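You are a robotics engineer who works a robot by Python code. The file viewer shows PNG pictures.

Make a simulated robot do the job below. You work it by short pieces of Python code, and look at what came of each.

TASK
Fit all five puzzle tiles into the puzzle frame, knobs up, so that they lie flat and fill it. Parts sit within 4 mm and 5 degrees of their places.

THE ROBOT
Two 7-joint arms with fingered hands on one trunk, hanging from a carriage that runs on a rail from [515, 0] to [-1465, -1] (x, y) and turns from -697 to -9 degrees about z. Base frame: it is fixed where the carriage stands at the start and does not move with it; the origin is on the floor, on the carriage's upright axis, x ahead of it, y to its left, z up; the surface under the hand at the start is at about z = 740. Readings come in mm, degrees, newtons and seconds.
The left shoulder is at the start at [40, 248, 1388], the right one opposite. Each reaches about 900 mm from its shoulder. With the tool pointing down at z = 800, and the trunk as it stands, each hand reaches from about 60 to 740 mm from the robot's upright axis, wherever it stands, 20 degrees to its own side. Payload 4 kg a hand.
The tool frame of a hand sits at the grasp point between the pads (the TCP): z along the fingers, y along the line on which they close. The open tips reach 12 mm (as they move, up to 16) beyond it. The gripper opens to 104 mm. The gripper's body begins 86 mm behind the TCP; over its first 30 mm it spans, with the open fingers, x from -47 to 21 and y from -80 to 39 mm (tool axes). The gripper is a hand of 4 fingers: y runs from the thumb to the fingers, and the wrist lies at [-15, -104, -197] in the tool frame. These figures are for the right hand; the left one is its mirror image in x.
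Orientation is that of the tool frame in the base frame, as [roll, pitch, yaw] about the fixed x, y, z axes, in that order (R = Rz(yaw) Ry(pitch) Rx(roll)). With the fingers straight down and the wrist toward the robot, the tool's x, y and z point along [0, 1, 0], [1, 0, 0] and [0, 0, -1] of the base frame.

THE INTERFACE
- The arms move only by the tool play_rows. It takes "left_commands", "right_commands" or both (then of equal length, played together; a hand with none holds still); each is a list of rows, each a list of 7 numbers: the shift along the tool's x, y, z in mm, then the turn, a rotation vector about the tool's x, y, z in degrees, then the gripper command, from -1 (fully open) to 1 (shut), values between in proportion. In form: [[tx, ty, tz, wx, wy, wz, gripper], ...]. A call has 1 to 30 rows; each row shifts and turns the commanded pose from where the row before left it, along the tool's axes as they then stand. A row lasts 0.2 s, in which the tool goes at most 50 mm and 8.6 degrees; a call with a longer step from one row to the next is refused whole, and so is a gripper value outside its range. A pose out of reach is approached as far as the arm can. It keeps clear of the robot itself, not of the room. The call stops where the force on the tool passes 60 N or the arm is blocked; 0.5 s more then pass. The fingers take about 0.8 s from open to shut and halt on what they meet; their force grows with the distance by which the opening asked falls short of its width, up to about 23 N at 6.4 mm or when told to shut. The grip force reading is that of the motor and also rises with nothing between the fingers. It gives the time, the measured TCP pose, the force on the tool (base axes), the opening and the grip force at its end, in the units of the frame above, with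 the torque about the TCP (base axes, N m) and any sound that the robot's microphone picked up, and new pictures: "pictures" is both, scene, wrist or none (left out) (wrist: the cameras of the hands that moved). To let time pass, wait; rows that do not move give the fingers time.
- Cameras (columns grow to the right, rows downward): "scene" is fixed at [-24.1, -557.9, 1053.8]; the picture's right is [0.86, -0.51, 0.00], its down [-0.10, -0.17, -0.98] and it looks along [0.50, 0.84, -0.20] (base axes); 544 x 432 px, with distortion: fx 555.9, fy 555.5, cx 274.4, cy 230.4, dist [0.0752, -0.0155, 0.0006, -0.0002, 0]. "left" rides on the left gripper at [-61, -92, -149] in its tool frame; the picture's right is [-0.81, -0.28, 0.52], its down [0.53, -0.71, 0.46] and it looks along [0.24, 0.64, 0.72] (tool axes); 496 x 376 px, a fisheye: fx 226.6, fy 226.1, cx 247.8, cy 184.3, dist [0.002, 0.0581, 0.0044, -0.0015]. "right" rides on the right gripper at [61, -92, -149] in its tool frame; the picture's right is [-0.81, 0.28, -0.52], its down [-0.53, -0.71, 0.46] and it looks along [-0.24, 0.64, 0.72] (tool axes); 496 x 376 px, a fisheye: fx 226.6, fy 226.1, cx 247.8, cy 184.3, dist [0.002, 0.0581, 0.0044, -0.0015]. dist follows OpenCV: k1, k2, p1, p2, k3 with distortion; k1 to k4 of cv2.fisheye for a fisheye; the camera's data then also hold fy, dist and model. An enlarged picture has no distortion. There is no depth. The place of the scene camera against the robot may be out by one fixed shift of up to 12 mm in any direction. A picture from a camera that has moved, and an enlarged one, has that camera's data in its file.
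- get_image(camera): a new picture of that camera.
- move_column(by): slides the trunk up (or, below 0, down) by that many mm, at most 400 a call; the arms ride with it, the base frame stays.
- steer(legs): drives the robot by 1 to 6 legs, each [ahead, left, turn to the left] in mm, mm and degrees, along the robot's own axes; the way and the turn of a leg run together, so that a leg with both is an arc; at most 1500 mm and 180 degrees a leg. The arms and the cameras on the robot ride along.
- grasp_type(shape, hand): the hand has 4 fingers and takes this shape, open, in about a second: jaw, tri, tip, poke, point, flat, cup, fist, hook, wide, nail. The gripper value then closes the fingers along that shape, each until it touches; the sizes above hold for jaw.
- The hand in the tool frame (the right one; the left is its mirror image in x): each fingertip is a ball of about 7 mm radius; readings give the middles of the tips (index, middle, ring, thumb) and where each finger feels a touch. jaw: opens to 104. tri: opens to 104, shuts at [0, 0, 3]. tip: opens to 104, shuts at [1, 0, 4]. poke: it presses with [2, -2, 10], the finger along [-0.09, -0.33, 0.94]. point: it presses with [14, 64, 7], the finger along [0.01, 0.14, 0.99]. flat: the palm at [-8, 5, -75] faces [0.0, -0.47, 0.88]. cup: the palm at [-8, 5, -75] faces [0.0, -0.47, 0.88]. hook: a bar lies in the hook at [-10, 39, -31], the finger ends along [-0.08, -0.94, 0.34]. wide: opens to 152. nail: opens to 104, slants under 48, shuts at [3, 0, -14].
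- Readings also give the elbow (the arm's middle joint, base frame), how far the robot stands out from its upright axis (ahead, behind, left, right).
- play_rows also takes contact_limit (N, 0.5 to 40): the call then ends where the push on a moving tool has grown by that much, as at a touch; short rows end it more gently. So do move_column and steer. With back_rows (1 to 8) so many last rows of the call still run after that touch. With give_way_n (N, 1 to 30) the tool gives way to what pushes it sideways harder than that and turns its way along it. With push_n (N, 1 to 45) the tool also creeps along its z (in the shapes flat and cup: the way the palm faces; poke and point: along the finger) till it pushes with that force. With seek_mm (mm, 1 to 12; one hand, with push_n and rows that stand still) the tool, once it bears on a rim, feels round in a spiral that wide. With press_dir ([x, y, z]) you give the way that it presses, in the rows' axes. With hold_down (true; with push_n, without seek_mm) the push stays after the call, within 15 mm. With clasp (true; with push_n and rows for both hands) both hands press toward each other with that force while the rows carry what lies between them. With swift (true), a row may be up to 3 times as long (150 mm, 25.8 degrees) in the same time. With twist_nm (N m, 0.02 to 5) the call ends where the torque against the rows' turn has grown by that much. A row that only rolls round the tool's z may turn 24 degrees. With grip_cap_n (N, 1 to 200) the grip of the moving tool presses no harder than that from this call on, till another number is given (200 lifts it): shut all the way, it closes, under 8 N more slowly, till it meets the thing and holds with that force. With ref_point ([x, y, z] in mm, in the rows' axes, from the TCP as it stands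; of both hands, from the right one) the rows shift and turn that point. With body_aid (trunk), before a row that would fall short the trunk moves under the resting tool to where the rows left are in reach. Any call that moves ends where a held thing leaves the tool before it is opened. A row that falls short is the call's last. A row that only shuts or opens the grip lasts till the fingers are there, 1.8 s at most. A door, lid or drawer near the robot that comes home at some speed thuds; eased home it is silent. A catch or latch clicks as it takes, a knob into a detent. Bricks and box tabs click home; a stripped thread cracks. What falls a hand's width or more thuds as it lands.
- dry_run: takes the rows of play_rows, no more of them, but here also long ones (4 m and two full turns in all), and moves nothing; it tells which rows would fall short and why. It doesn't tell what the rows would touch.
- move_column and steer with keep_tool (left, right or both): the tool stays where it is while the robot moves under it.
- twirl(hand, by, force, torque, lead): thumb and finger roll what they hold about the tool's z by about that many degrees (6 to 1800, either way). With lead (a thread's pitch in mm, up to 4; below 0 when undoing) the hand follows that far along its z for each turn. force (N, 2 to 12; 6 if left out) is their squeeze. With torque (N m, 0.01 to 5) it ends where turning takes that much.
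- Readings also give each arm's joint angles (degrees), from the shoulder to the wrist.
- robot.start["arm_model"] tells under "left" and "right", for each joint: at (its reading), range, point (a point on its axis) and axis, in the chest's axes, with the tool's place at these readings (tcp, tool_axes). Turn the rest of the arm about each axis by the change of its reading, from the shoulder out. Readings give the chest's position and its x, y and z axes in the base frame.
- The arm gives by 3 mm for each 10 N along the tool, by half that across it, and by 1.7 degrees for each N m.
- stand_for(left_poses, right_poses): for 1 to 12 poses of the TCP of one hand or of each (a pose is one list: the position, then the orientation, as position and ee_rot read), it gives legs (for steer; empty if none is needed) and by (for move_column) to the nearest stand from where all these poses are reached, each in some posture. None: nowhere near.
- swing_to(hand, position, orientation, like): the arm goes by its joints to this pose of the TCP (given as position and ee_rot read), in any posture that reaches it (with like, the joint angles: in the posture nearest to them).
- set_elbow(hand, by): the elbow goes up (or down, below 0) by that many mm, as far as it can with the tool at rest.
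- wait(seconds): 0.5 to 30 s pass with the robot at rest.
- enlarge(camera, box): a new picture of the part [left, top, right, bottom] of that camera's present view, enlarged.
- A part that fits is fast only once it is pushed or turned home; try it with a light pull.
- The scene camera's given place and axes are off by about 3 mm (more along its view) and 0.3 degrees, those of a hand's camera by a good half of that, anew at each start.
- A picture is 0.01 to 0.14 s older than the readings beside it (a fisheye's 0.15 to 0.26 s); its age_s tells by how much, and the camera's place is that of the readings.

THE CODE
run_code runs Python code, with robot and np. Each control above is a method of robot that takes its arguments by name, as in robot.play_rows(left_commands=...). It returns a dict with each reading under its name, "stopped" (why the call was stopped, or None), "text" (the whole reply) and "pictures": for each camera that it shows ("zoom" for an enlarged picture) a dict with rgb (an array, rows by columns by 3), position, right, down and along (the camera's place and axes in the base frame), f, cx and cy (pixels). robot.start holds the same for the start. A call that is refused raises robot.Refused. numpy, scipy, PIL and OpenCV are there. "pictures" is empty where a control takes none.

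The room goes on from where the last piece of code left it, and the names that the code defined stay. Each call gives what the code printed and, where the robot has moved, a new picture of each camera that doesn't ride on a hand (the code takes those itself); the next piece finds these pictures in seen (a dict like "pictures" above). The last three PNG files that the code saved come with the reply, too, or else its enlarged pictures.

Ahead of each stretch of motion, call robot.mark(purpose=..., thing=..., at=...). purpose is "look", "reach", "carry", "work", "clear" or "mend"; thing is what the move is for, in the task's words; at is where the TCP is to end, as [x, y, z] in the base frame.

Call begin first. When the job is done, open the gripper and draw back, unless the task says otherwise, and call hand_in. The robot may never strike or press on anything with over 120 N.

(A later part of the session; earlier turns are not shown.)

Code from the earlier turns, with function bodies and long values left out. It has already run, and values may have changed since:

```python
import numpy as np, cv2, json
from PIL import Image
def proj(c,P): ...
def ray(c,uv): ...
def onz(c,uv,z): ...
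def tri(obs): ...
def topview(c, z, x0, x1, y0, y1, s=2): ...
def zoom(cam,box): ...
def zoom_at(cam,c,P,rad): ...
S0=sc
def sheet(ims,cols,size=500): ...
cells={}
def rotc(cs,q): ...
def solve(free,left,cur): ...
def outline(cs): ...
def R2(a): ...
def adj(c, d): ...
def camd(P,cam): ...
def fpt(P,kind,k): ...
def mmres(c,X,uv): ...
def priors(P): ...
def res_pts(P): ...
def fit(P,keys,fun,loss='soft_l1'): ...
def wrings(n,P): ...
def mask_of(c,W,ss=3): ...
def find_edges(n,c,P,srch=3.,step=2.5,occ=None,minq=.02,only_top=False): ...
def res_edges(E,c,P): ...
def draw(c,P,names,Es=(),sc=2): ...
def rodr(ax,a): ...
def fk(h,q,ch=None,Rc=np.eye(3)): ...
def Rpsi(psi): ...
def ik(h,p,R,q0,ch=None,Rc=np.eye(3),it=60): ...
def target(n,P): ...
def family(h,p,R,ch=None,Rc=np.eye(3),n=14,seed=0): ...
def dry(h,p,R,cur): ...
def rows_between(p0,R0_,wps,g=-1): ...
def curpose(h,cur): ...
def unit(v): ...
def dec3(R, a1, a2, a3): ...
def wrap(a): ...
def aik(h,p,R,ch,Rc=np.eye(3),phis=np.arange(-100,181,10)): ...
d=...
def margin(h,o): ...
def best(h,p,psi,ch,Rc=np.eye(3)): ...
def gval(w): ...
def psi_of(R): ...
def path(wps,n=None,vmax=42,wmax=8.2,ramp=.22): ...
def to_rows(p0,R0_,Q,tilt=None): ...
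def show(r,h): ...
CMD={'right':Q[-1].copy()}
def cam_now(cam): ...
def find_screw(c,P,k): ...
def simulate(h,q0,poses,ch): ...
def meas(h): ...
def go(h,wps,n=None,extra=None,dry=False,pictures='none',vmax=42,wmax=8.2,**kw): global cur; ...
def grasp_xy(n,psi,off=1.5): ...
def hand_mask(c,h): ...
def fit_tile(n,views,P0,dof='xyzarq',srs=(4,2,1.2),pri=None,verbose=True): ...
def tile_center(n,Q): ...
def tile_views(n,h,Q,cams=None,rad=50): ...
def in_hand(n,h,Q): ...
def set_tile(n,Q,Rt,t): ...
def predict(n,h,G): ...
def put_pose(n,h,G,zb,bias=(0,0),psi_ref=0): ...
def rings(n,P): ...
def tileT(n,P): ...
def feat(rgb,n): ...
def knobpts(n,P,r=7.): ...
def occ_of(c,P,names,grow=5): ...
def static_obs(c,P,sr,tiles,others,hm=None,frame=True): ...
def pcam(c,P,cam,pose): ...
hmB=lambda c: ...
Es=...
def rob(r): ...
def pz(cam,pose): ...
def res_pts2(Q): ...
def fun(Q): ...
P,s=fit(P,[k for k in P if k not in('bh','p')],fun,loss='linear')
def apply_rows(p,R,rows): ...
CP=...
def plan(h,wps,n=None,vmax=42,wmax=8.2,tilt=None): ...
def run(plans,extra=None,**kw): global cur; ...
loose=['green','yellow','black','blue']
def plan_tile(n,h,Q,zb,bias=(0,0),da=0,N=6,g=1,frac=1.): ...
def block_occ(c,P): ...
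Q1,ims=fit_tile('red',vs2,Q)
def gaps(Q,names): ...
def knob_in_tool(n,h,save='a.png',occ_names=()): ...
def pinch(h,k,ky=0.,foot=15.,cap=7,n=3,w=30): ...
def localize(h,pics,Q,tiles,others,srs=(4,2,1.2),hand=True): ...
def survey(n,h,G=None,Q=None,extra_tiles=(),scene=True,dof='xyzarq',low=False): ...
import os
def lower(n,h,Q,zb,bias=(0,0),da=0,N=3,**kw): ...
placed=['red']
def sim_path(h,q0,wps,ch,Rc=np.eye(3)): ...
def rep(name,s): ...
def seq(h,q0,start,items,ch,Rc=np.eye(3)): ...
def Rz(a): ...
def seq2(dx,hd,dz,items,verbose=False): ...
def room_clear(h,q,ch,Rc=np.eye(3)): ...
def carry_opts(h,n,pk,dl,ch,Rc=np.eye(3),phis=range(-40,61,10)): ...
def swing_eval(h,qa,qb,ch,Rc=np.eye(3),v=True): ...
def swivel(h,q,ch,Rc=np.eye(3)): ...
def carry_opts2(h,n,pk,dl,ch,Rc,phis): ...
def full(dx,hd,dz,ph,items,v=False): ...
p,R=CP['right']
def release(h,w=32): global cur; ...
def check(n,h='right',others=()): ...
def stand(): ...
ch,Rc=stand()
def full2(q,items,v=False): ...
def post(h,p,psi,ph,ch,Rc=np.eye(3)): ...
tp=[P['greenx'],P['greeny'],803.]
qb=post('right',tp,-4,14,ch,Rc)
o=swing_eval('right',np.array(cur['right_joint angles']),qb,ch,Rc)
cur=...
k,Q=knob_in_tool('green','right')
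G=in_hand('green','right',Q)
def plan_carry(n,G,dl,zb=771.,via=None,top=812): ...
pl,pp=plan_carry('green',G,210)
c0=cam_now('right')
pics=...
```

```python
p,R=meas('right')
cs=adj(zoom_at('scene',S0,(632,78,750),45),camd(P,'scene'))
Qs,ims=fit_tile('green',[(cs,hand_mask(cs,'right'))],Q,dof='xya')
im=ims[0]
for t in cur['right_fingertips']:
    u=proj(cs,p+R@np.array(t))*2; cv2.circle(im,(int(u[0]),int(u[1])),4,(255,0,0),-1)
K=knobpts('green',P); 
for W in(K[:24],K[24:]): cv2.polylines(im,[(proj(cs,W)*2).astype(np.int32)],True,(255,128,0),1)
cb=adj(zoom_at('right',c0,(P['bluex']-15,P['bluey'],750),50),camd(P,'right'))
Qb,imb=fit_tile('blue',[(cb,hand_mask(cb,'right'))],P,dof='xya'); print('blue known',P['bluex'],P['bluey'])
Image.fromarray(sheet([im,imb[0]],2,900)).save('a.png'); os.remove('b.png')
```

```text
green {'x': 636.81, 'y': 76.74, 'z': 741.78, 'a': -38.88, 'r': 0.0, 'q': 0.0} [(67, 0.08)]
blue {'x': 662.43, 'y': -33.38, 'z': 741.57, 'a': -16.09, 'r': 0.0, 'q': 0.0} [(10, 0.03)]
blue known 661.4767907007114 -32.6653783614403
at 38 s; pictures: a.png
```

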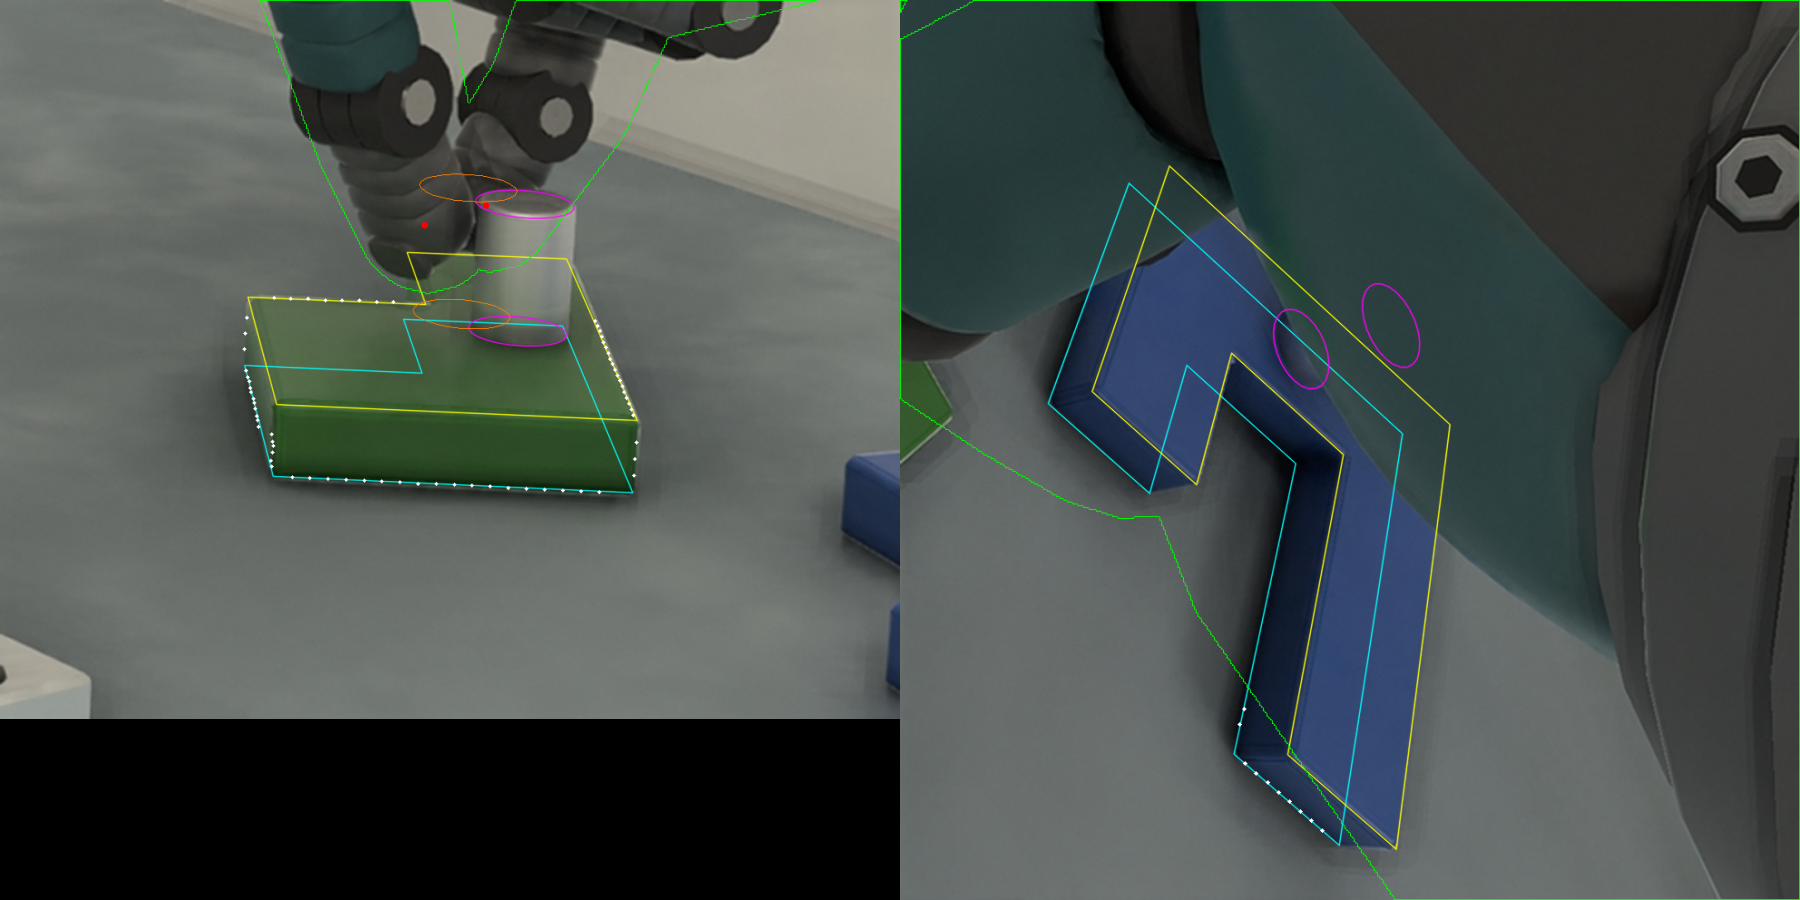

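```python
P.update(greenx=637.1,greeny=76.7,greena=-39.2)
robot.mark(purpose='mend',thing='green puzzle tile',at=[637.1,76.7,768.])
def shift(h,k,ky=-1.,kx=.2,foot=15.,dpsi=0,n=3,w=32):
    p,R=CP[h]; tgt=p+R@(k-[kx,ky,foot]); run({h:plan(h,[[*tgt,CMD[h][3]+dpsi,gval(w)]],n=n)})
release('right')
shift('right',np.array([-13.25,.6,16.4]),dpsi=-8.5,n=4)
k,Q=knob_in_tool('green','right')
```

```text
None 28.6 [[0.8, 21.9, 4.1], [-9.1, -4.0, -47.1], [-25.4, -7.8, -55.2], [0.1, -24.5, 3.4]] None
t 39.8 stopped None chest [147.1, -1.0, 1388.0]
   right_position [638.6, 75.9, 766.6]
   right_ee_rot [-180.0, -0.2, 77.6]
   right_force [-0.2, 0.1, 0.1]
   right_wrist_torque [-0.01, 0.02, -0.03]
   right_width 28.7
   right_finger_force 0.1
   right_shape tip
   right_fingertips [[0.8, 21.9, 4.1], [-9.1, -4.0, -47.1], [-25.4, -7.8, -55.2], [0.1, -24.5, 3.4]]
   right_joint angles [-8.8, 12.4, -19.4, 90.2, -29.1, -70.9, 85.0]
   right_elbow [373.4, -213.9, 1067.9]
   right joints allow a turn about the tool's z of [140.0, -90.0]
   commanded [639.   74.8 767. ] [-180.     0.    77.5]
green {'x': 636.51, 'y': 77.14, 'z': 740.24, 'a': -39.84, 'r': 0.0, 'q': 0.0} [(76, 0.03)]
knob foot in tool [ 0.71 -2.31 15.21]
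at 40 s; pictures: scene, a.png
```

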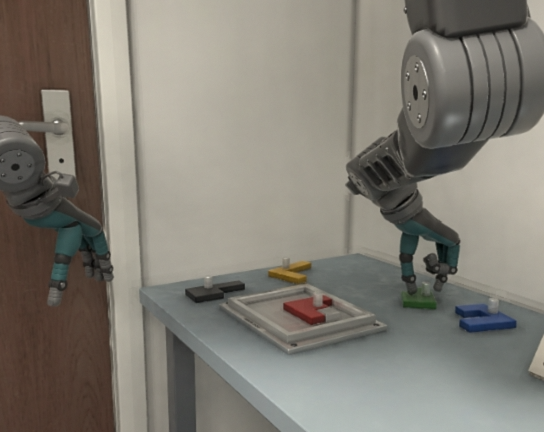

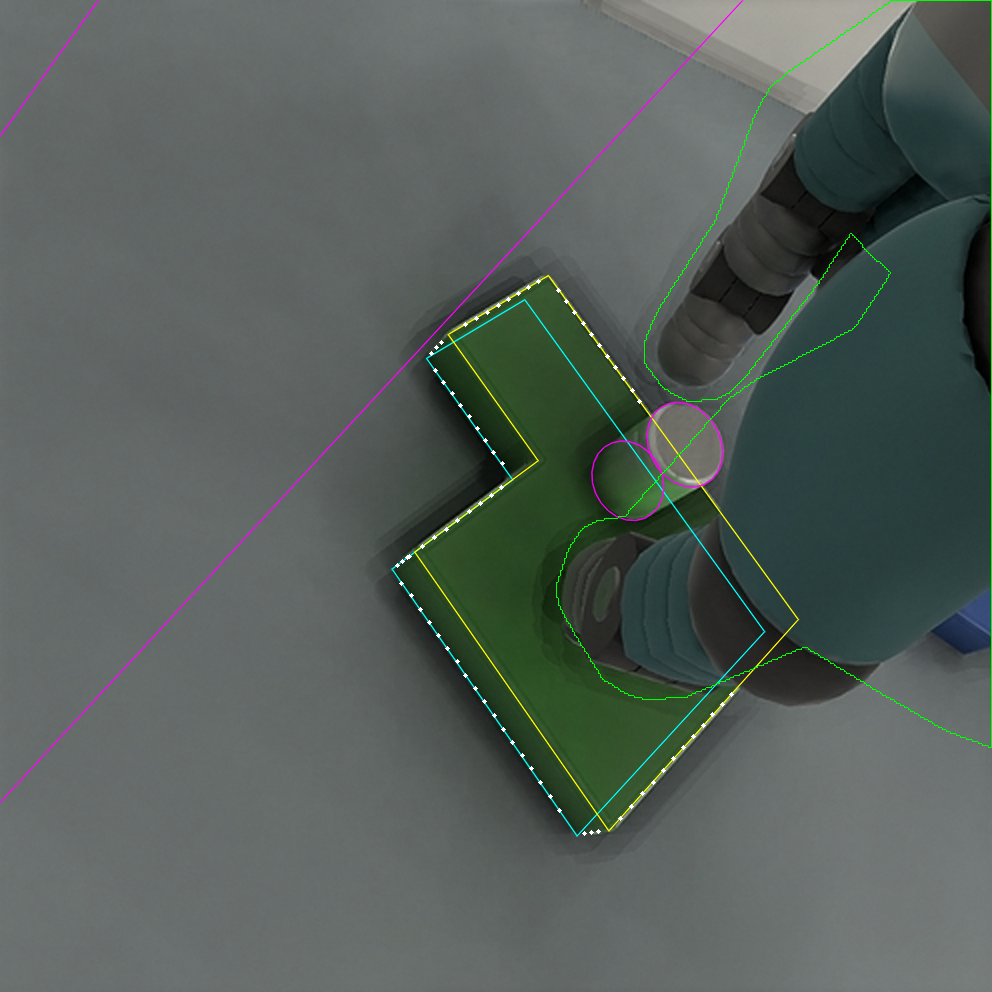

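```python
def close(h,cap=7):
    global cur
    cur=robot.play_rows(**{h+'_commands':[[0,0,0,0,0,0,1]]},grip_cap_n=cap); CMD[h][4]=1; show(cur,h)
close('right')
k,Q=knob_in_tool('green','right'); G=in_hand('green','right',Q)
def plan_carry(n,G,dl,zb=766.,via=None,top=822):
    p,R=CP['right']; p0s=CMD['right'][3]; pp,ps=put_pose(n,'right',G,zb,psi_ref=p0s+dl)
    mid=(p[:2]+pp[:2])/2 if via is None else np.array(via)
    wps=[[*(p[:2]+(mid-p[:2])*.02),p[2]+24,p0s+(ps-p0s)*.012,1],[*mid,top,(p0s+ps)/2,1],[*(pp[:2]+(mid-pp[:2])*.1),top-1,ps-(ps-p0s)*.07,1],[*pp[:2],pp[2]+14,ps,1],[*pp,ps,1]]
    Qp,rows=plan('right',wps,vmax=19,wmax=8.5)
    ch,Rc=stand(); s=sim_path('right',cur['right_joint angles'],[[*p,p0s,1]]+wps,ch,Rc); rep(n,s); print('room',round(min(room_clear('right',q_,ch,Rc) for q_ in s['q'])),'rows',len(rows)); print(Qp[:,:4].round().astype(int).tolist())
    worst=[]
    for w in Qp:
        R_=Rpsi(w[3]); Wr=(rings(n,P)[0]@(R_@G[0]).T+R_@G[1]+w[:3]); D=np.vstack([np.linspace(Wr[i],Wr[(i+1)%len(Wr)],12) for i in range(len(Wr))])
        for m in cells:
            if m==n: continue
            d=np.linalg.norm(D[:,:2]-[P[m+'x'],P[m+'y']],axis=1).min()-7; dz=D[:,2].min()-(P[m+'z']+P['th']+P['kh']); worst.append((round(float(max(d,dz)),1),m,int(w[2])))
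    print('least room to a knob',sorted(worst)[:4])
    return (Qp,rows),pp
pl,pp=plan_carry('green',G,219)
print(robot.dry_run(right_commands=pl[1][:30])['text'])
```

```text
t 41.3 stopped None chest [147.2, -1.0, 1388.0]
   right_position [638.9, 75.9, 766.5]
   right_ee_rot [-180.0, -0.1, 77.7]
   right_force [-0.4, 0.4, 0.5]
   right_mean force [-0.15, 0.04, -0.02]
   right_wrist_torque [0.0, 0.01, 0.01]
   right_width 6.5
   right_finger_force 7.0
   right_shape tip
   right_fingertips [[1.3, 10.2, 3.2], [-8.7, -2.6, -53.1], [-25.0, -7.3, -60.5], [-0.6, -12.5, 2.9]]
   right_touch [[0.5, 6.0, 3.3], None, None, [-0.1, -8.7, 3.0]]
   right_joint angles [-8.7, 12.4, -19.4, 90.2, -29.0, -70.8, 84.9]
   right_elbow [373.4, -213.9, 1067.9]
   right joints allow a turn about the tool's z of [140.0, -90.0]
green {'x': 635.87, 'y': 78.5, 'z': 741.26, 'a': -38.16, 'r': 0.0, 'q': 0.0} [(78, 0.05)]
knob foot in tool [ 1.87 -3.51 14.1 ]
   green        ok margins [49 35 46 31 80 42 69] q [  43   32 -101   94   83  -65 -103] elbow end [ 585. -131. 1169.] at max y [ 585. -131. 1169.]
room 108 rows 31
[[639, 75, 770, -12], [638, 75, 779, -12], [634, 75, 794, -8], [624, 75, 802, 0], [614, 75, 806, 8], [603, 75, 810, 17], [592, 75, 813, 25], [581, 76, 815, 34], [570, 76, 817, 42], [559, 76, 818, 50], [548, 76, 819, 59], [537, 76, 820, 67], [526, 76, 821, 75], [515, 76, 822, 84], [504, 77, 822, 92], [493, 77, 822, 100], [482, 77, 822, 109], [470, 77, 822, 117], [458, 77, 822, 125], [446, 77, 822, 134], [434, 77, 822, 142], [422, 78, 822, 150], [411, 78, 822, 159], [399, 78, 822, 167], [389, 78, 821, 175], [379, 78, 821, 184], [370, 78, 821, 192], [362, 78, 815, 200], [358, 79, 804, 206], [358, 79, 794, 206], [358, 79, 791, 206]]
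least room to a knob [(15.3, 'red', 820), (15.7, 'red', 821), (15.9, 'red', 821), (16.1, 'red', 821)]
every row is in reach
right fingertips at the last pose, as now bent (base frame): [[349.0, 73.0, 790.0], [356.0, 88.0, 847.0], [353.0, 104.0, 855.0], [369.0, 84.0, 791.0]]
at 41 s; pictures: scene, a.png
```

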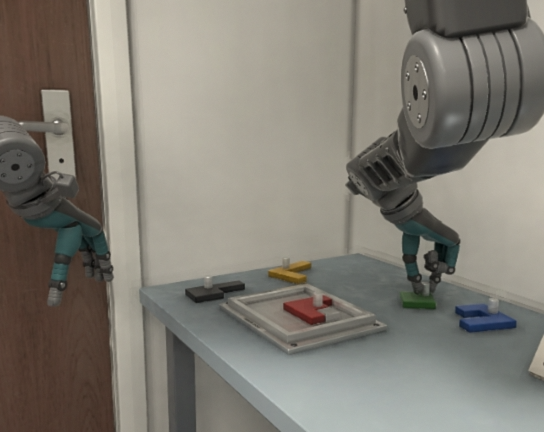

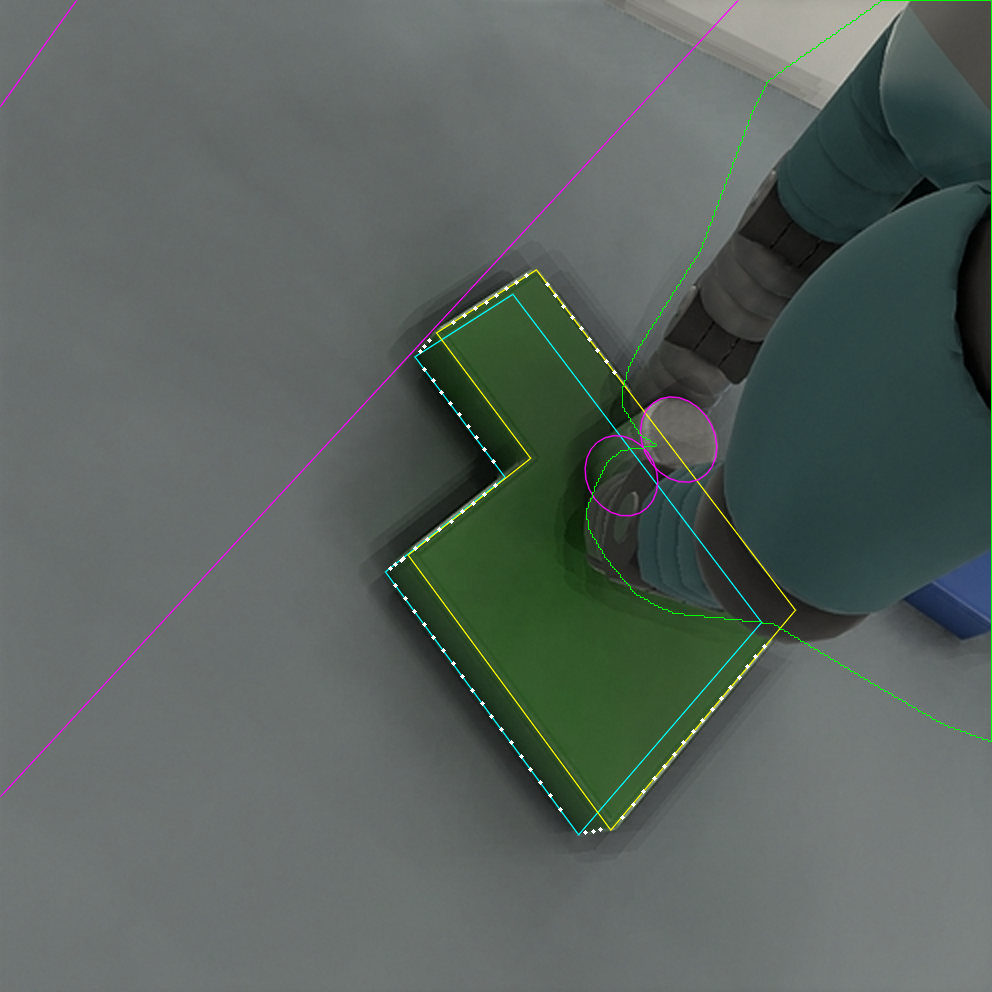

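```python
KB=[205,185,295,275]
def held(n,h,Q,scene=True):
    vs=tile_views(n,h,Q,cams=(h,),rad=55)
    Q,ims=fit_tile(n,vs,Q,pri=dict(x=2,y=2,z=1,a=4,r=3,q=3))
    p,R=meas(h); Rt,t=tileT(n,Q); tz=np.mean(np.array(cur[h+'_fingertips'])[[0,3],2])
    o=R.T@(t-p); ax=R.T@Rt[:,2]; kk=o+ax*(tz-o[2])/ax[2]
    print('knob at pinch',kk.round(2),'tilt about tool x,y',np.degrees([np.arcsin(ax[1]),-np.arcsin(ax[0])]).round(2),'bottom',o[2].round(2))
    return Q,ims
kb0=zoom('right',KB)['rgb']; Q0,_=held('green','right',Q); G=in_hand('green','right',Q0)
robot.mark(purpose='carry',thing='green puzzle tile',at=[float(pp[0]),float(pp[1]),775.])
p,R=CP['right']
run({'right':plan('right',[[p[0]-3,p[1],p[2]+26,CMD['right'][3],1]],n=4)})
kb1=zoom('right',KB)['rgb']; Q1,ims=held('green','right',predict('green','right',G)); G=in_hand('green','right',Q1)
Image.fromarray(sheet([kb0,kb1,ims[0]],3,640)).save('a.png')
```

```text
green {'x': 635.85, 'y': 78.53, 'z': 741.23, 'a': -38.1, 'r': 0.14, 'q': -0.16} [(78, 0.04)]
knob at pinch [ 1.91 -3.55  3.05] tilt about tool x,y [-0.21 -0.05] bottom 25.28
t 42.6 stopped None chest [147.2, -1.0, 1388.0]
   right_position [637.7, 77.0, 793.3]
   right_ee_rot [-180.0, -0.1, 77.7]
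   right_force [0.8, -0.6, -1.1]
   right_wrist_torque [0.01, -0.04, -0.01]
   right_width 8.1
   right_finger_force 7.5
   right_shape tip
   right_fingertips [[1.3, 10.2, 3.2], [-8.2, -1.6, -59.2], [-25.4, -3.7, -65.5], [2.1, -13.7, 2.7]]
   right_touch [[0.9, 5.5, 4.3], None, None, [1.3, -7.6, 2.9]]
   right_joint angles [-10.0, 12.7, -18.8, 95.7, -28.3, -74.4, 82.5]
   right_elbow [363.4, -217.3, 1068.3]
   right joints allow a turn about the tool's z of [80.0, -100.0]
   commanded [636.   74.8 793. ] [-180.     0.    77.5]
green {'x': 634.27, 'y': 79.84, 'z': 767.59, 'a': -38.84, 'r': 1.06, 'q': -0.12} [(77, 0.03)]
knob at pinch [ 2.01 -3.98  2.95] tilt about tool x,y [-0.58  0.79] bottom 25.71
at 43 s; pictures: scene, a.png
```

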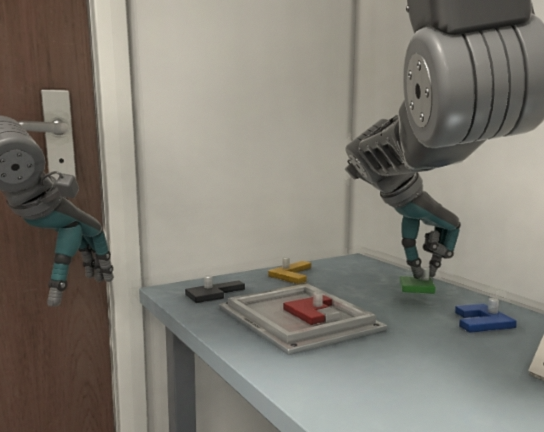

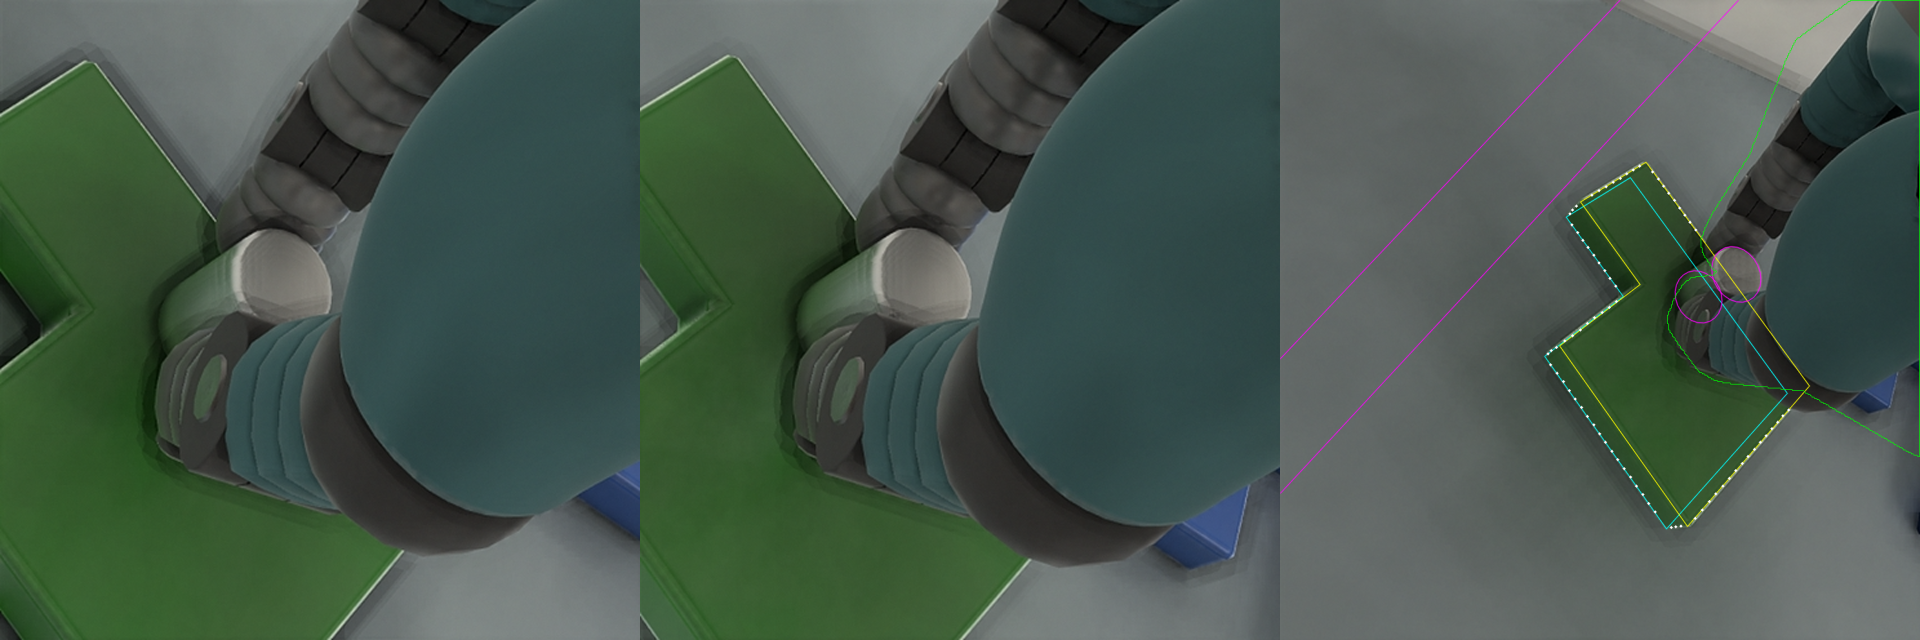

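```python
def plan_carry(n,G,dl,zb=767.,via=None,top=822,lift=0):
    p,R=CP['right']; p0s=CMD['right'][3]; pp,ps=put_pose(n,'right',G,zb,psi_ref=p0s+dl)
    mid=(p[:2]+pp[:2])/2 if via is None else np.array(via)
    wps=[[*mid,top,(p0s+ps)/2,1],[*(pp[:2]+(mid-pp[:2])*.1),top-1,ps-(ps-p0s)*.07,1],[*pp[:2],pp[2]+10,ps-.5,1],[*pp,ps,1]]
    if lift: wps=[[*(p[:2]+(mid-p[:2])*.02),p[2]+lift,p0s+(ps-p0s)*.012,1]]+wps
    Qp,rows=plan('right',wps,vmax=20,wmax=8.5)
    ch,Rc=stand(); s=sim_path('right',cur['right_joint angles'],[[*p,p0s,1]]+wps,ch,Rc); rep(n,s); print('room',round(min(room_clear('right',q_,ch,Rc) for q_ in s['q'])),'rows',len(rows)); print(Qp[:,:4].round().astype(int).tolist())
    worst=[]
    for w in Qp:
        R_=Rpsi(w[3]); Wr=(rings(n,P)[0]@(R_@G[0]).T+R_@G[1]+w[:3]); D=np.vstack([np.linspace(Wr[i],Wr[(i+1)%len(Wr)],12) for i in range(len(Wr))])
        for m in cells:
            if m==n: continue
            d=np.linalg.norm(D[:,:2]-[P[m+'x'],P[m+'y']],axis=1).min()-7; dz=D[:,2].min()-(P[m+'z']+P['th']+P['kh']); worst.append((round(float(max(d,dz)),1),m,int(w[2])))
    print('least room to a knob',sorted(worst)[:4])
    return (Qp,rows),pp
pl,pp=plan_carry('green',G,219)
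t=robot.dry_run(right_commands=pl[1][:30])['text']; print(t)
if 'every row is in reach' in t and len(pl[1])<=30:
    run({'right':pl})
    Q1,vs=survey('green','right',G); gaps(Q1,['green','red']); held('green','right',Q1)
```

```text
green        ok margins [48 36 46 31 80 41 69] q [  43   31 -101   94   84  -65 -103] elbow end [ 586. -129. 1171.] at max y [ 586. -129. 1171.]
room 107 rows 30
[[634, 75, 794, -11], [629, 75, 795, -7], [620, 75, 798, 0], [610, 75, 801, 8], [600, 75, 805, 16], [589, 75, 807, 25], [579, 76, 810, 33], [568, 76, 813, 41], [558, 76, 815, 50], [547, 76, 817, 58], [537, 76, 819, 66], [526, 76, 820, 74], [515, 77, 821, 83], [504, 77, 822, 91], [494, 77, 822, 99], [482, 77, 822, 107], [471, 77, 822, 116], [459, 77, 822, 124], [448, 77, 822, 132], [436, 78, 822, 141], [424, 78, 822, 149], [413, 78, 822, 157], [402, 78, 822, 165], [391, 78, 821, 174], [381, 78, 821, 182], [372, 79, 821, 190], [364, 79, 817, 199], [358, 79, 806, 205], [357, 79, 796, 206], [357, 79, 793, 206]]
least room to a knob [(14.4, 'red', 821), (14.6, 'red', 821), (14.8, 'red', 821), (15.0, 'red', 821)]
every row is in reach
right fingertips at the last pose, as now bent (base frame): [[349.0, 73.0, 789.0], [355.0, 88.0, 852.0], [350.0, 103.0, 858.0], [370.0, 84.0, 790.0]]
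t 49.0 stopped None chest [147.2, -1.0, 1388.2]
   right_position [357.8, 79.3, 793.0]
   right_ee_rot [179.9, 0.1, -63.3]
   right_force [-0.5, 0.0, -0.8]
   right_wrist_torque [-0.02, 0.0, 0.01]
   right_width 8.1
   right_finger_force 7.5
   right_shape tip
   right_fingertips [[1.3, 10.2, 3.2], [-8.2, -1.6, -59.2], [-25.4, -3.7, -65.5], [1.0, -13.6, 3.2]]
   right_touch [[1.8, 5.6, 3.5], None, None, [1.4, -8.1, 2.2]]
   right_joint angles [43.5, 31.3, -101.4, 94.2, 83.8, -65.4, -103.3]
   right_elbow [589.9, -124.9, 1171.0]
   right joints allow a turn about the tool's z of [190.0, -140.0]
   commanded [357.2  78.8 792.7] [180.    0.  -63.6]
localize [ 2.97  0.76 -0.46 -0.25  0.31  0.12] 182 median 0.08 [('b', [0.11, 0.34]), ('c', [0.06, 0.16]), ('c', [-0.06, 0.04])]
green {'x': 357.41, 'y': 80.81, 'z': 768.99, 'a': -180.58, 'r': 1.07, 'q': 0.63} [(75, 0.05)]
green {'x': 357.25, 'y': 81.43, 'z': 767.21, 'a': -180.14, 'r': 1.49, 'q': 0.36} [(67, 0.04)]
green {'x': 356.81, 'y': 80.95, 'z': 767.53, 'a': -180.39, 'r': 1.6, 'q': 0.32} [(77, 0.13), (67, 0.04)]
target [361.62  78.37] 179.84 error [-4.81  2.59] -0.23
green {'wall': -3.83, 'yellow': 4.37, 'blue': -0.08, 'red': 7.12}
red {'wall': 0.79, 'block': 1.24, 'yellow': 1.81, 'green': 7.12, 'blue': 2.41, 'black': 1.81}
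green {'x': 358.79, 'y': 77.29, 'z': 767.22, 'a': -180.15, 'r': 1.38, 'q': 0.67} [(77, 0.05)]
knob at pinch [2.2  0.01 3.2 ] tilt about tool x,y [0.08 1.63] bottom 25.77
at 49 s; pictures: scene, b.png, a.png
```

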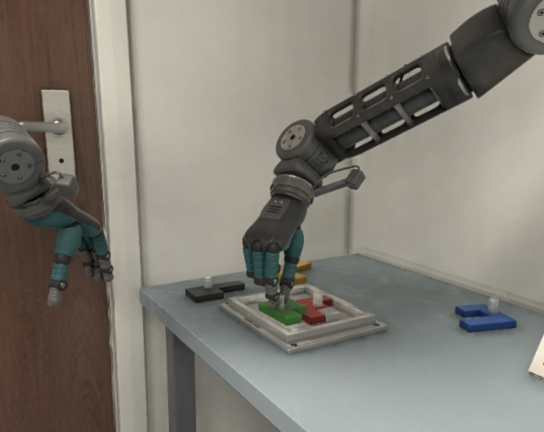

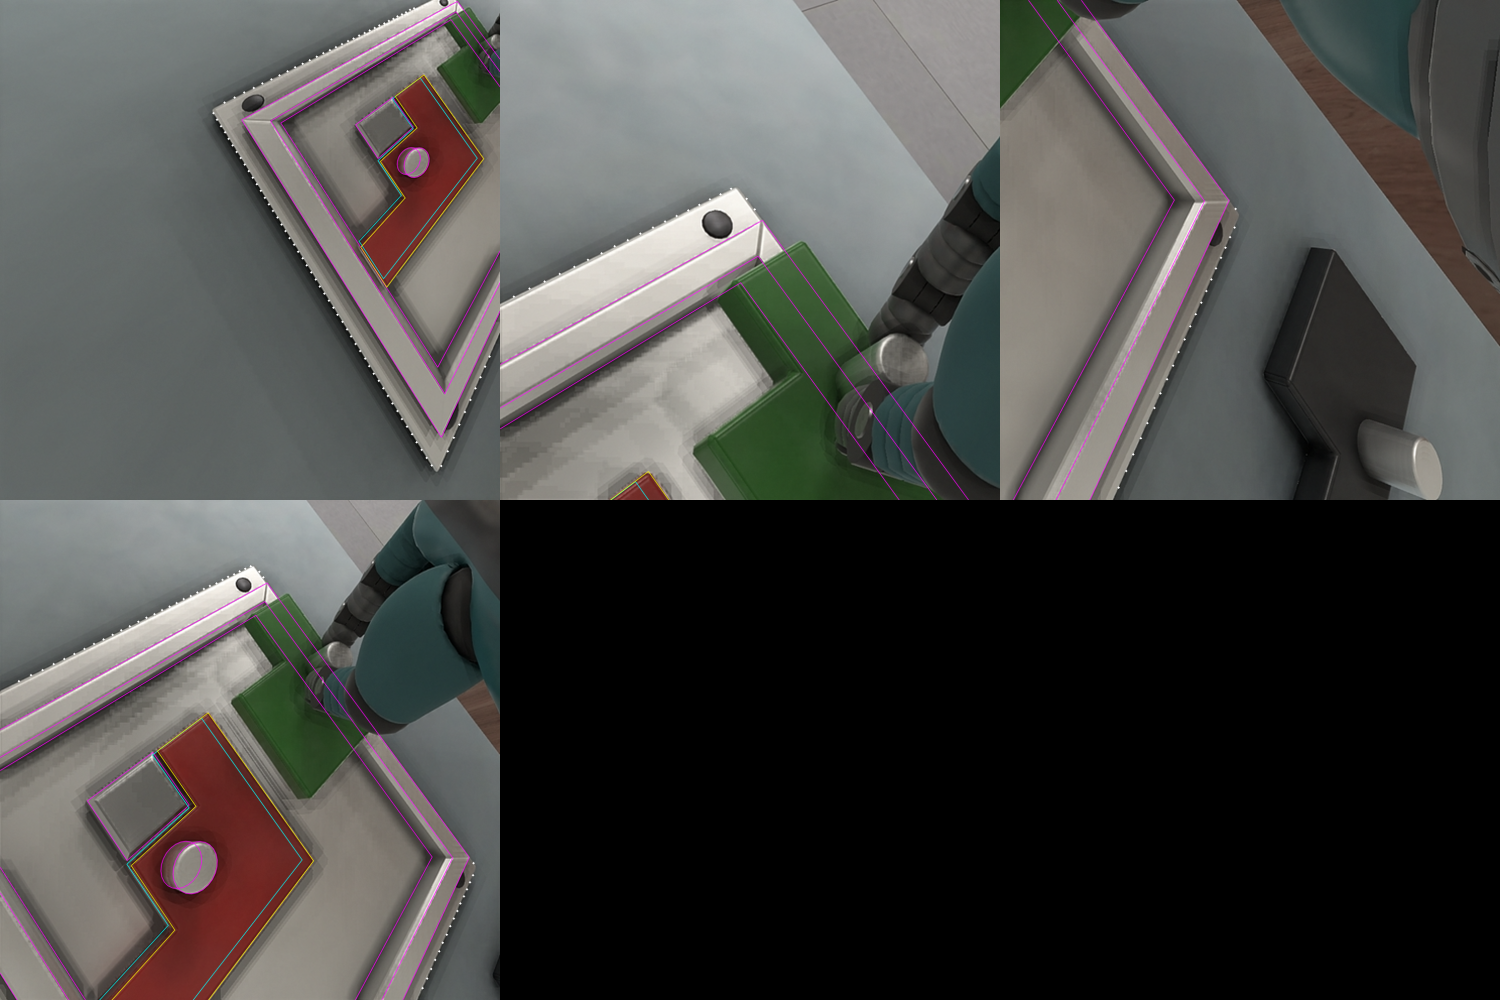

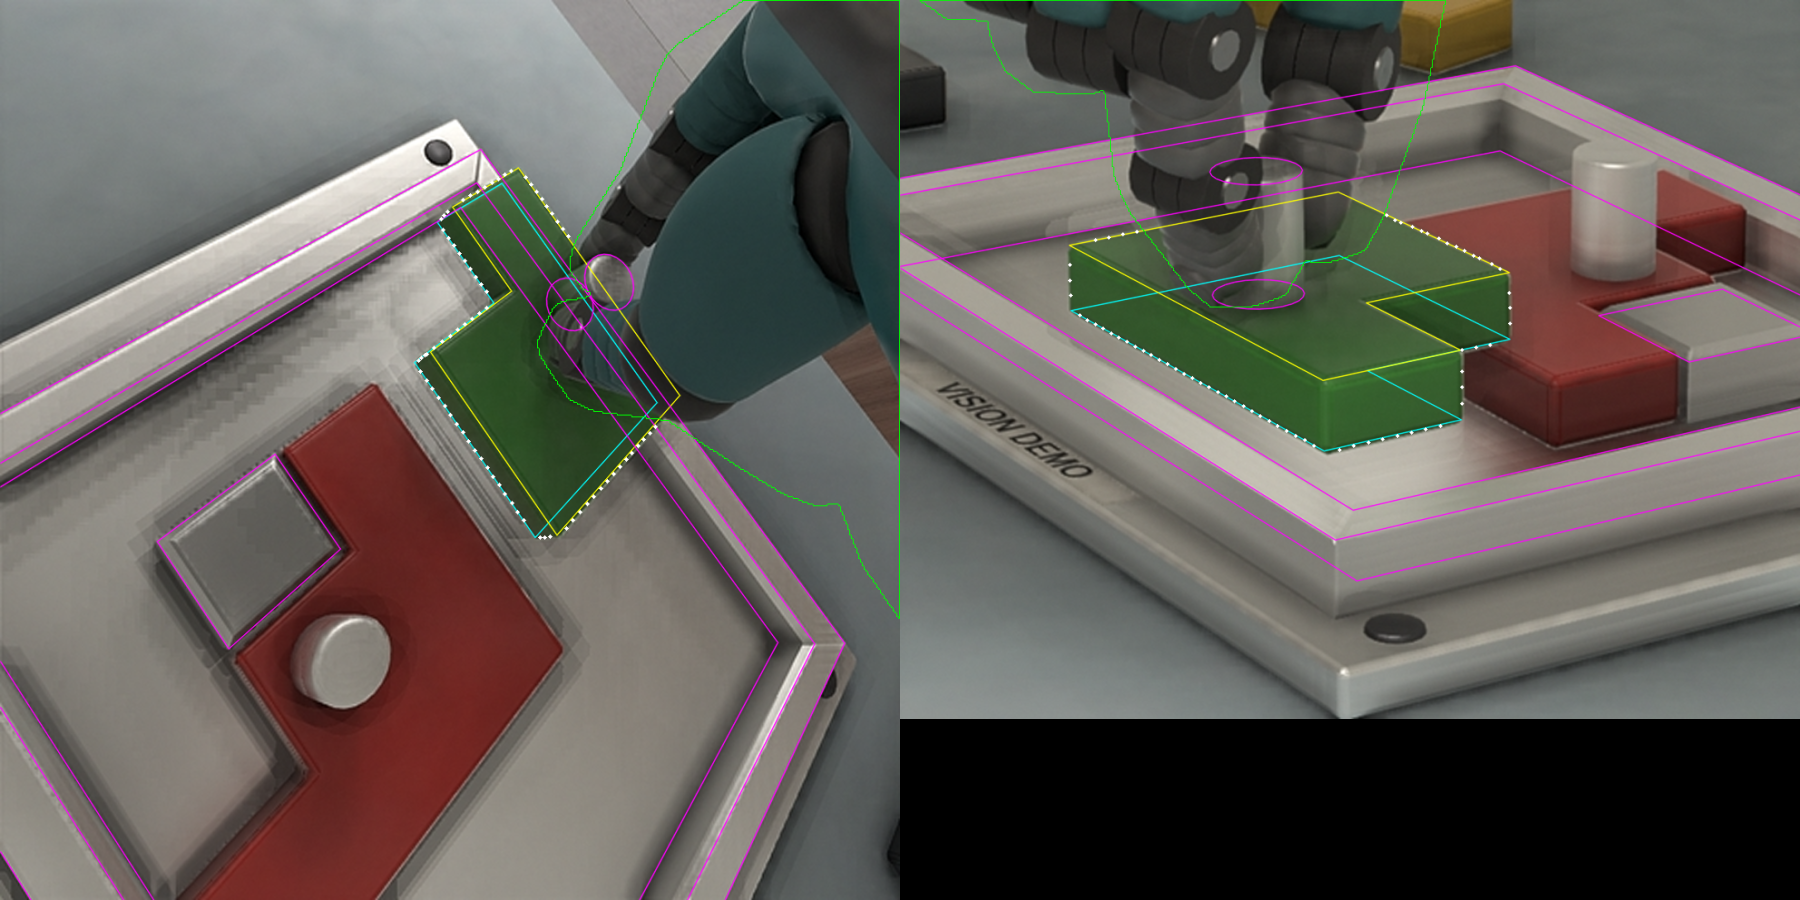

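```python
G=in_hand('green','right',Q1)
run({'right':plan_tile('green','right',Q1,763.5,N=4)})
def look(n,G=None,Q=None,**kw):
    Q,vs=survey(n,'right',G,Q,**kw); os.remove('b.png'); gaps(Q,[n]+placed); return Q
Q1=look('green',G)
```

```text
t 50.1 stopped None chest [147.2, -0.9, 1388.1]
   right_position [362.0, 77.8, 788.5]
   right_ee_rot [-179.6, 1.5, -63.3]
   right_force [-0.4, -0.2, -0.7]
   right_wrist_torque [-0.01, 0.03, -0.01]
   right_width 8.1
   right_finger_force 7.0
   right_shape tip
   right_fingertips [[1.3, 10.2, 3.2], [-8.2, -1.6, -59.2], [-25.4, -3.7, -65.5], [1.0, -13.6, 3.2]]
   right_touch [[1.2, 5.9, 3.8], None, None, [0.7, -7.8, 2.8]]
   right_joint angles [43.1, 32.6, -101.2, 94.6, 83.3, -64.0, -105.0]
   right_elbow [590.5, -135.4, 1169.0]
   right joints allow a turn about the tool's z of [180.0, -140.0]
   commanded [362.1  76.1 788.6] [-179.6    1.6  -63.4]
localize [2.18 1.61 1.82 0.18 0.31 0.16] 214 median 0.06 [('b', [0.06, 0.1]), ('c', [0.04, 0.15]), ('c', [-0.03, 0.11])]
green {'x': 366.88, 'y': 80.87, 'z': 767.37, 'a': 180.28, 'r': 7.19, 'q': -2.97} [(77, 0.19)]
green {'x': 362.91, 'y': 80.38, 'z': 763.3, 'a': 179.69, 'r': 0.05, 'q': 0.26} [(66, 0.03)]
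green {'x': 361.8, 'y': 78.76, 'z': 764.11, 'a': 179.65, 'r': 0.03, 'q': 0.14} [(77, 0.07), (66, 0.04)]
target [361.62  78.37] 179.84 error [0.18 0.39] -0.19
green {'wall': 1.16, 'yellow': 2.07, 'blue': 1.8, 'red': 2.2}
red {'wall': 0.79, 'block': 1.24, 'yellow': 1.81, 'green': 2.2, 'blue': 2.41, 'black': 1.81}
at 50 s; pictures: scene, a.png
```

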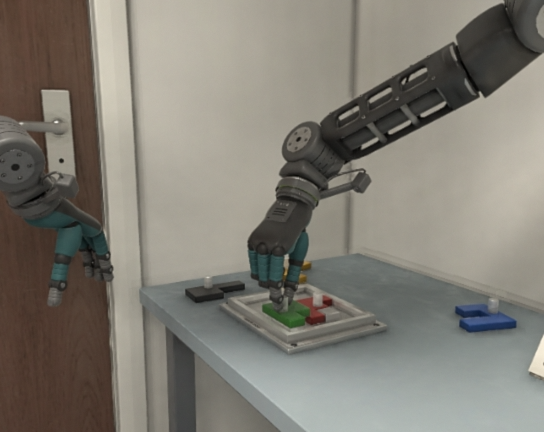

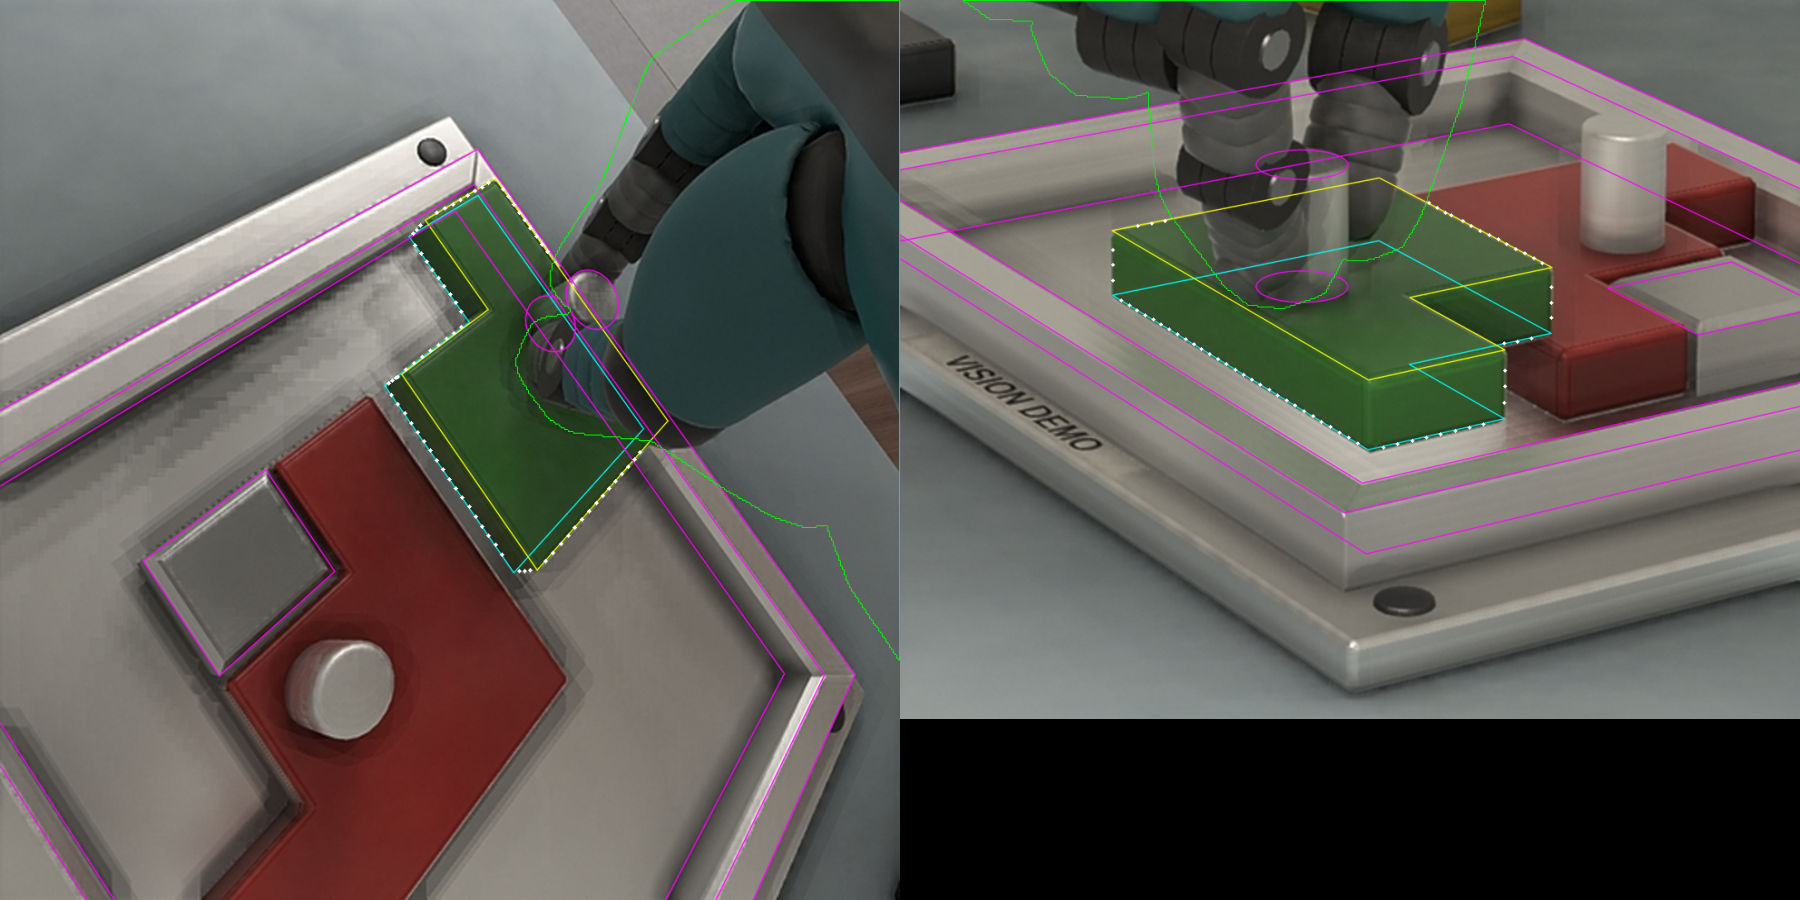

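```python
_find_edges=find_edges
def find_edges(n,c,P_,srch=3.,step=2.5,occ=None,minq=.02,only_top=False):
    E=_find_edges(n,c,P_,srch,step,occ,minq,only_top)
    if E is None or n not in cells: return E
    W=wrings(n,P_); X=W[E['A'][:,0],E['A'][:,1]]*(1-E['t'][:,None])+W[E['B'][:,0],E['B'][:,1]]*E['t'][:,None]
    pocket=np.array([fpt(P_,'IF',k)[:2] for k in 'abcd'],np.float32)
    if cv2.pointPolygonTest(pocket,(float(P_[n+'x']),float(P_[n+'y'])),False)<0: return E
    polys=[wrings(m,P_)[2][:,:2].astype(np.float32) for m in placed if m!=n]+[np.array([fpt(P_,'BB',k)[:2] for k in 'abcd'],np.float32)]
    keep=[]
    for x in X:
        ok=True; d=c['position']-x; zt_=P_['zf']+12.6
        if x[2]<zt_:
            for f in(.25,.5,.75,1.):
                y=x+d*f*(zt_-x[2])/d[2]; y=(float(y[0]),float(y[1]))
                if cv2.pointPolygonTest(pocket,y,True)<(-1.5 if f==1 else 0) or any(cv2.pointPolygonTest(pl_,y,True)>-.3 for pl_ in polys): ok=False
        keep.append(ok)
    keep=np.array(keep)
    if not keep.any(): return None
    return {k:(v if k=='n' else v[keep]) for k,v in E.items()}
lower('green','right',Q1,748.6,bias=(0,-.1),N=5,contact_limit=4)
def seated(n,Q):
    Q=dict(Q); xy,a=target(n,P); Q.update({n+'x':xy[0],n+'y':xy[1],n+'z':749.6,n+'r':0.,n+'q':0.,n+'a':a}); return Q
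Q2=look('green',Q=seated('green',Q1))
```

```text
t 51.5 stopped None chest [147.3, -1.0, 1388.2]
   right_position [362.1, 74.6, 774.9]
   right_ee_rot [-179.6, 1.5, -63.3]
   right_force [0.1, -1.2, 1.6]
   right_wrist_torque [0.01, 0.05, 0.02]
   right_width 8.3
   right_finger_force 6.3
   right_shape tip
   right_fingertips [[1.3, 10.2, 3.2], [-8.2, -1.6, -59.2], [-25.4, -3.7, -65.5], [1.0, -13.6, 3.2]]
   right_touch [[1.8, 5.8, 3.6], None, None, [0.4, -7.4, 2.9]]
   right_joint angles [41.8, 31.5, -101.4, 91.8, 83.1, -63.1, -106.6]
   right_elbow [582.1, -132.0, 1165.4]
   right joints allow a turn about the tool's z of [170.0, -140.0]
   commanded [361.9  75.6 773.1] [-179.6    1.6  -63.2]
localize [ 3.24  1.22  1.51 -0.09  0.2  -0.06] 179 median 0.09 [('b', [0.08, 0.2]), ('c', [0.03, 0.17]), ('c', [-0.02, 0.04])]
green {'x': 361.92, 'y': 77.24, 'z': 750.25, 'a': 179.64, 'r': -0.15, 'q': 0.27} [(51, 0.01)]
green {'x': 361.37, 'y': 77.72, 'z': 749.43, 'a': 179.19, 'r': 0.05, 'q': 0.6} [(23, 0.03)]
green {'x': 361.34, 'y': 77.25, 'z': 749.59, 'a': 179.82, 'r': -0.17, 'q': 0.46} [(54, 0.11), (23, 0.01)]
target [361.62  78.37] 179.84 error [-0.28 -1.11] -0.03
green {'wall': -0.0, 'yellow': 1.13, 'blue': 3.3, 'red': 2.71}
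red {'wall': 0.79, 'block': 1.24, 'yellow': 1.81, 'green': 2.71, 'blue': 2.41, 'black': 1.81}
at 51 s; pictures: scene, a.png
```

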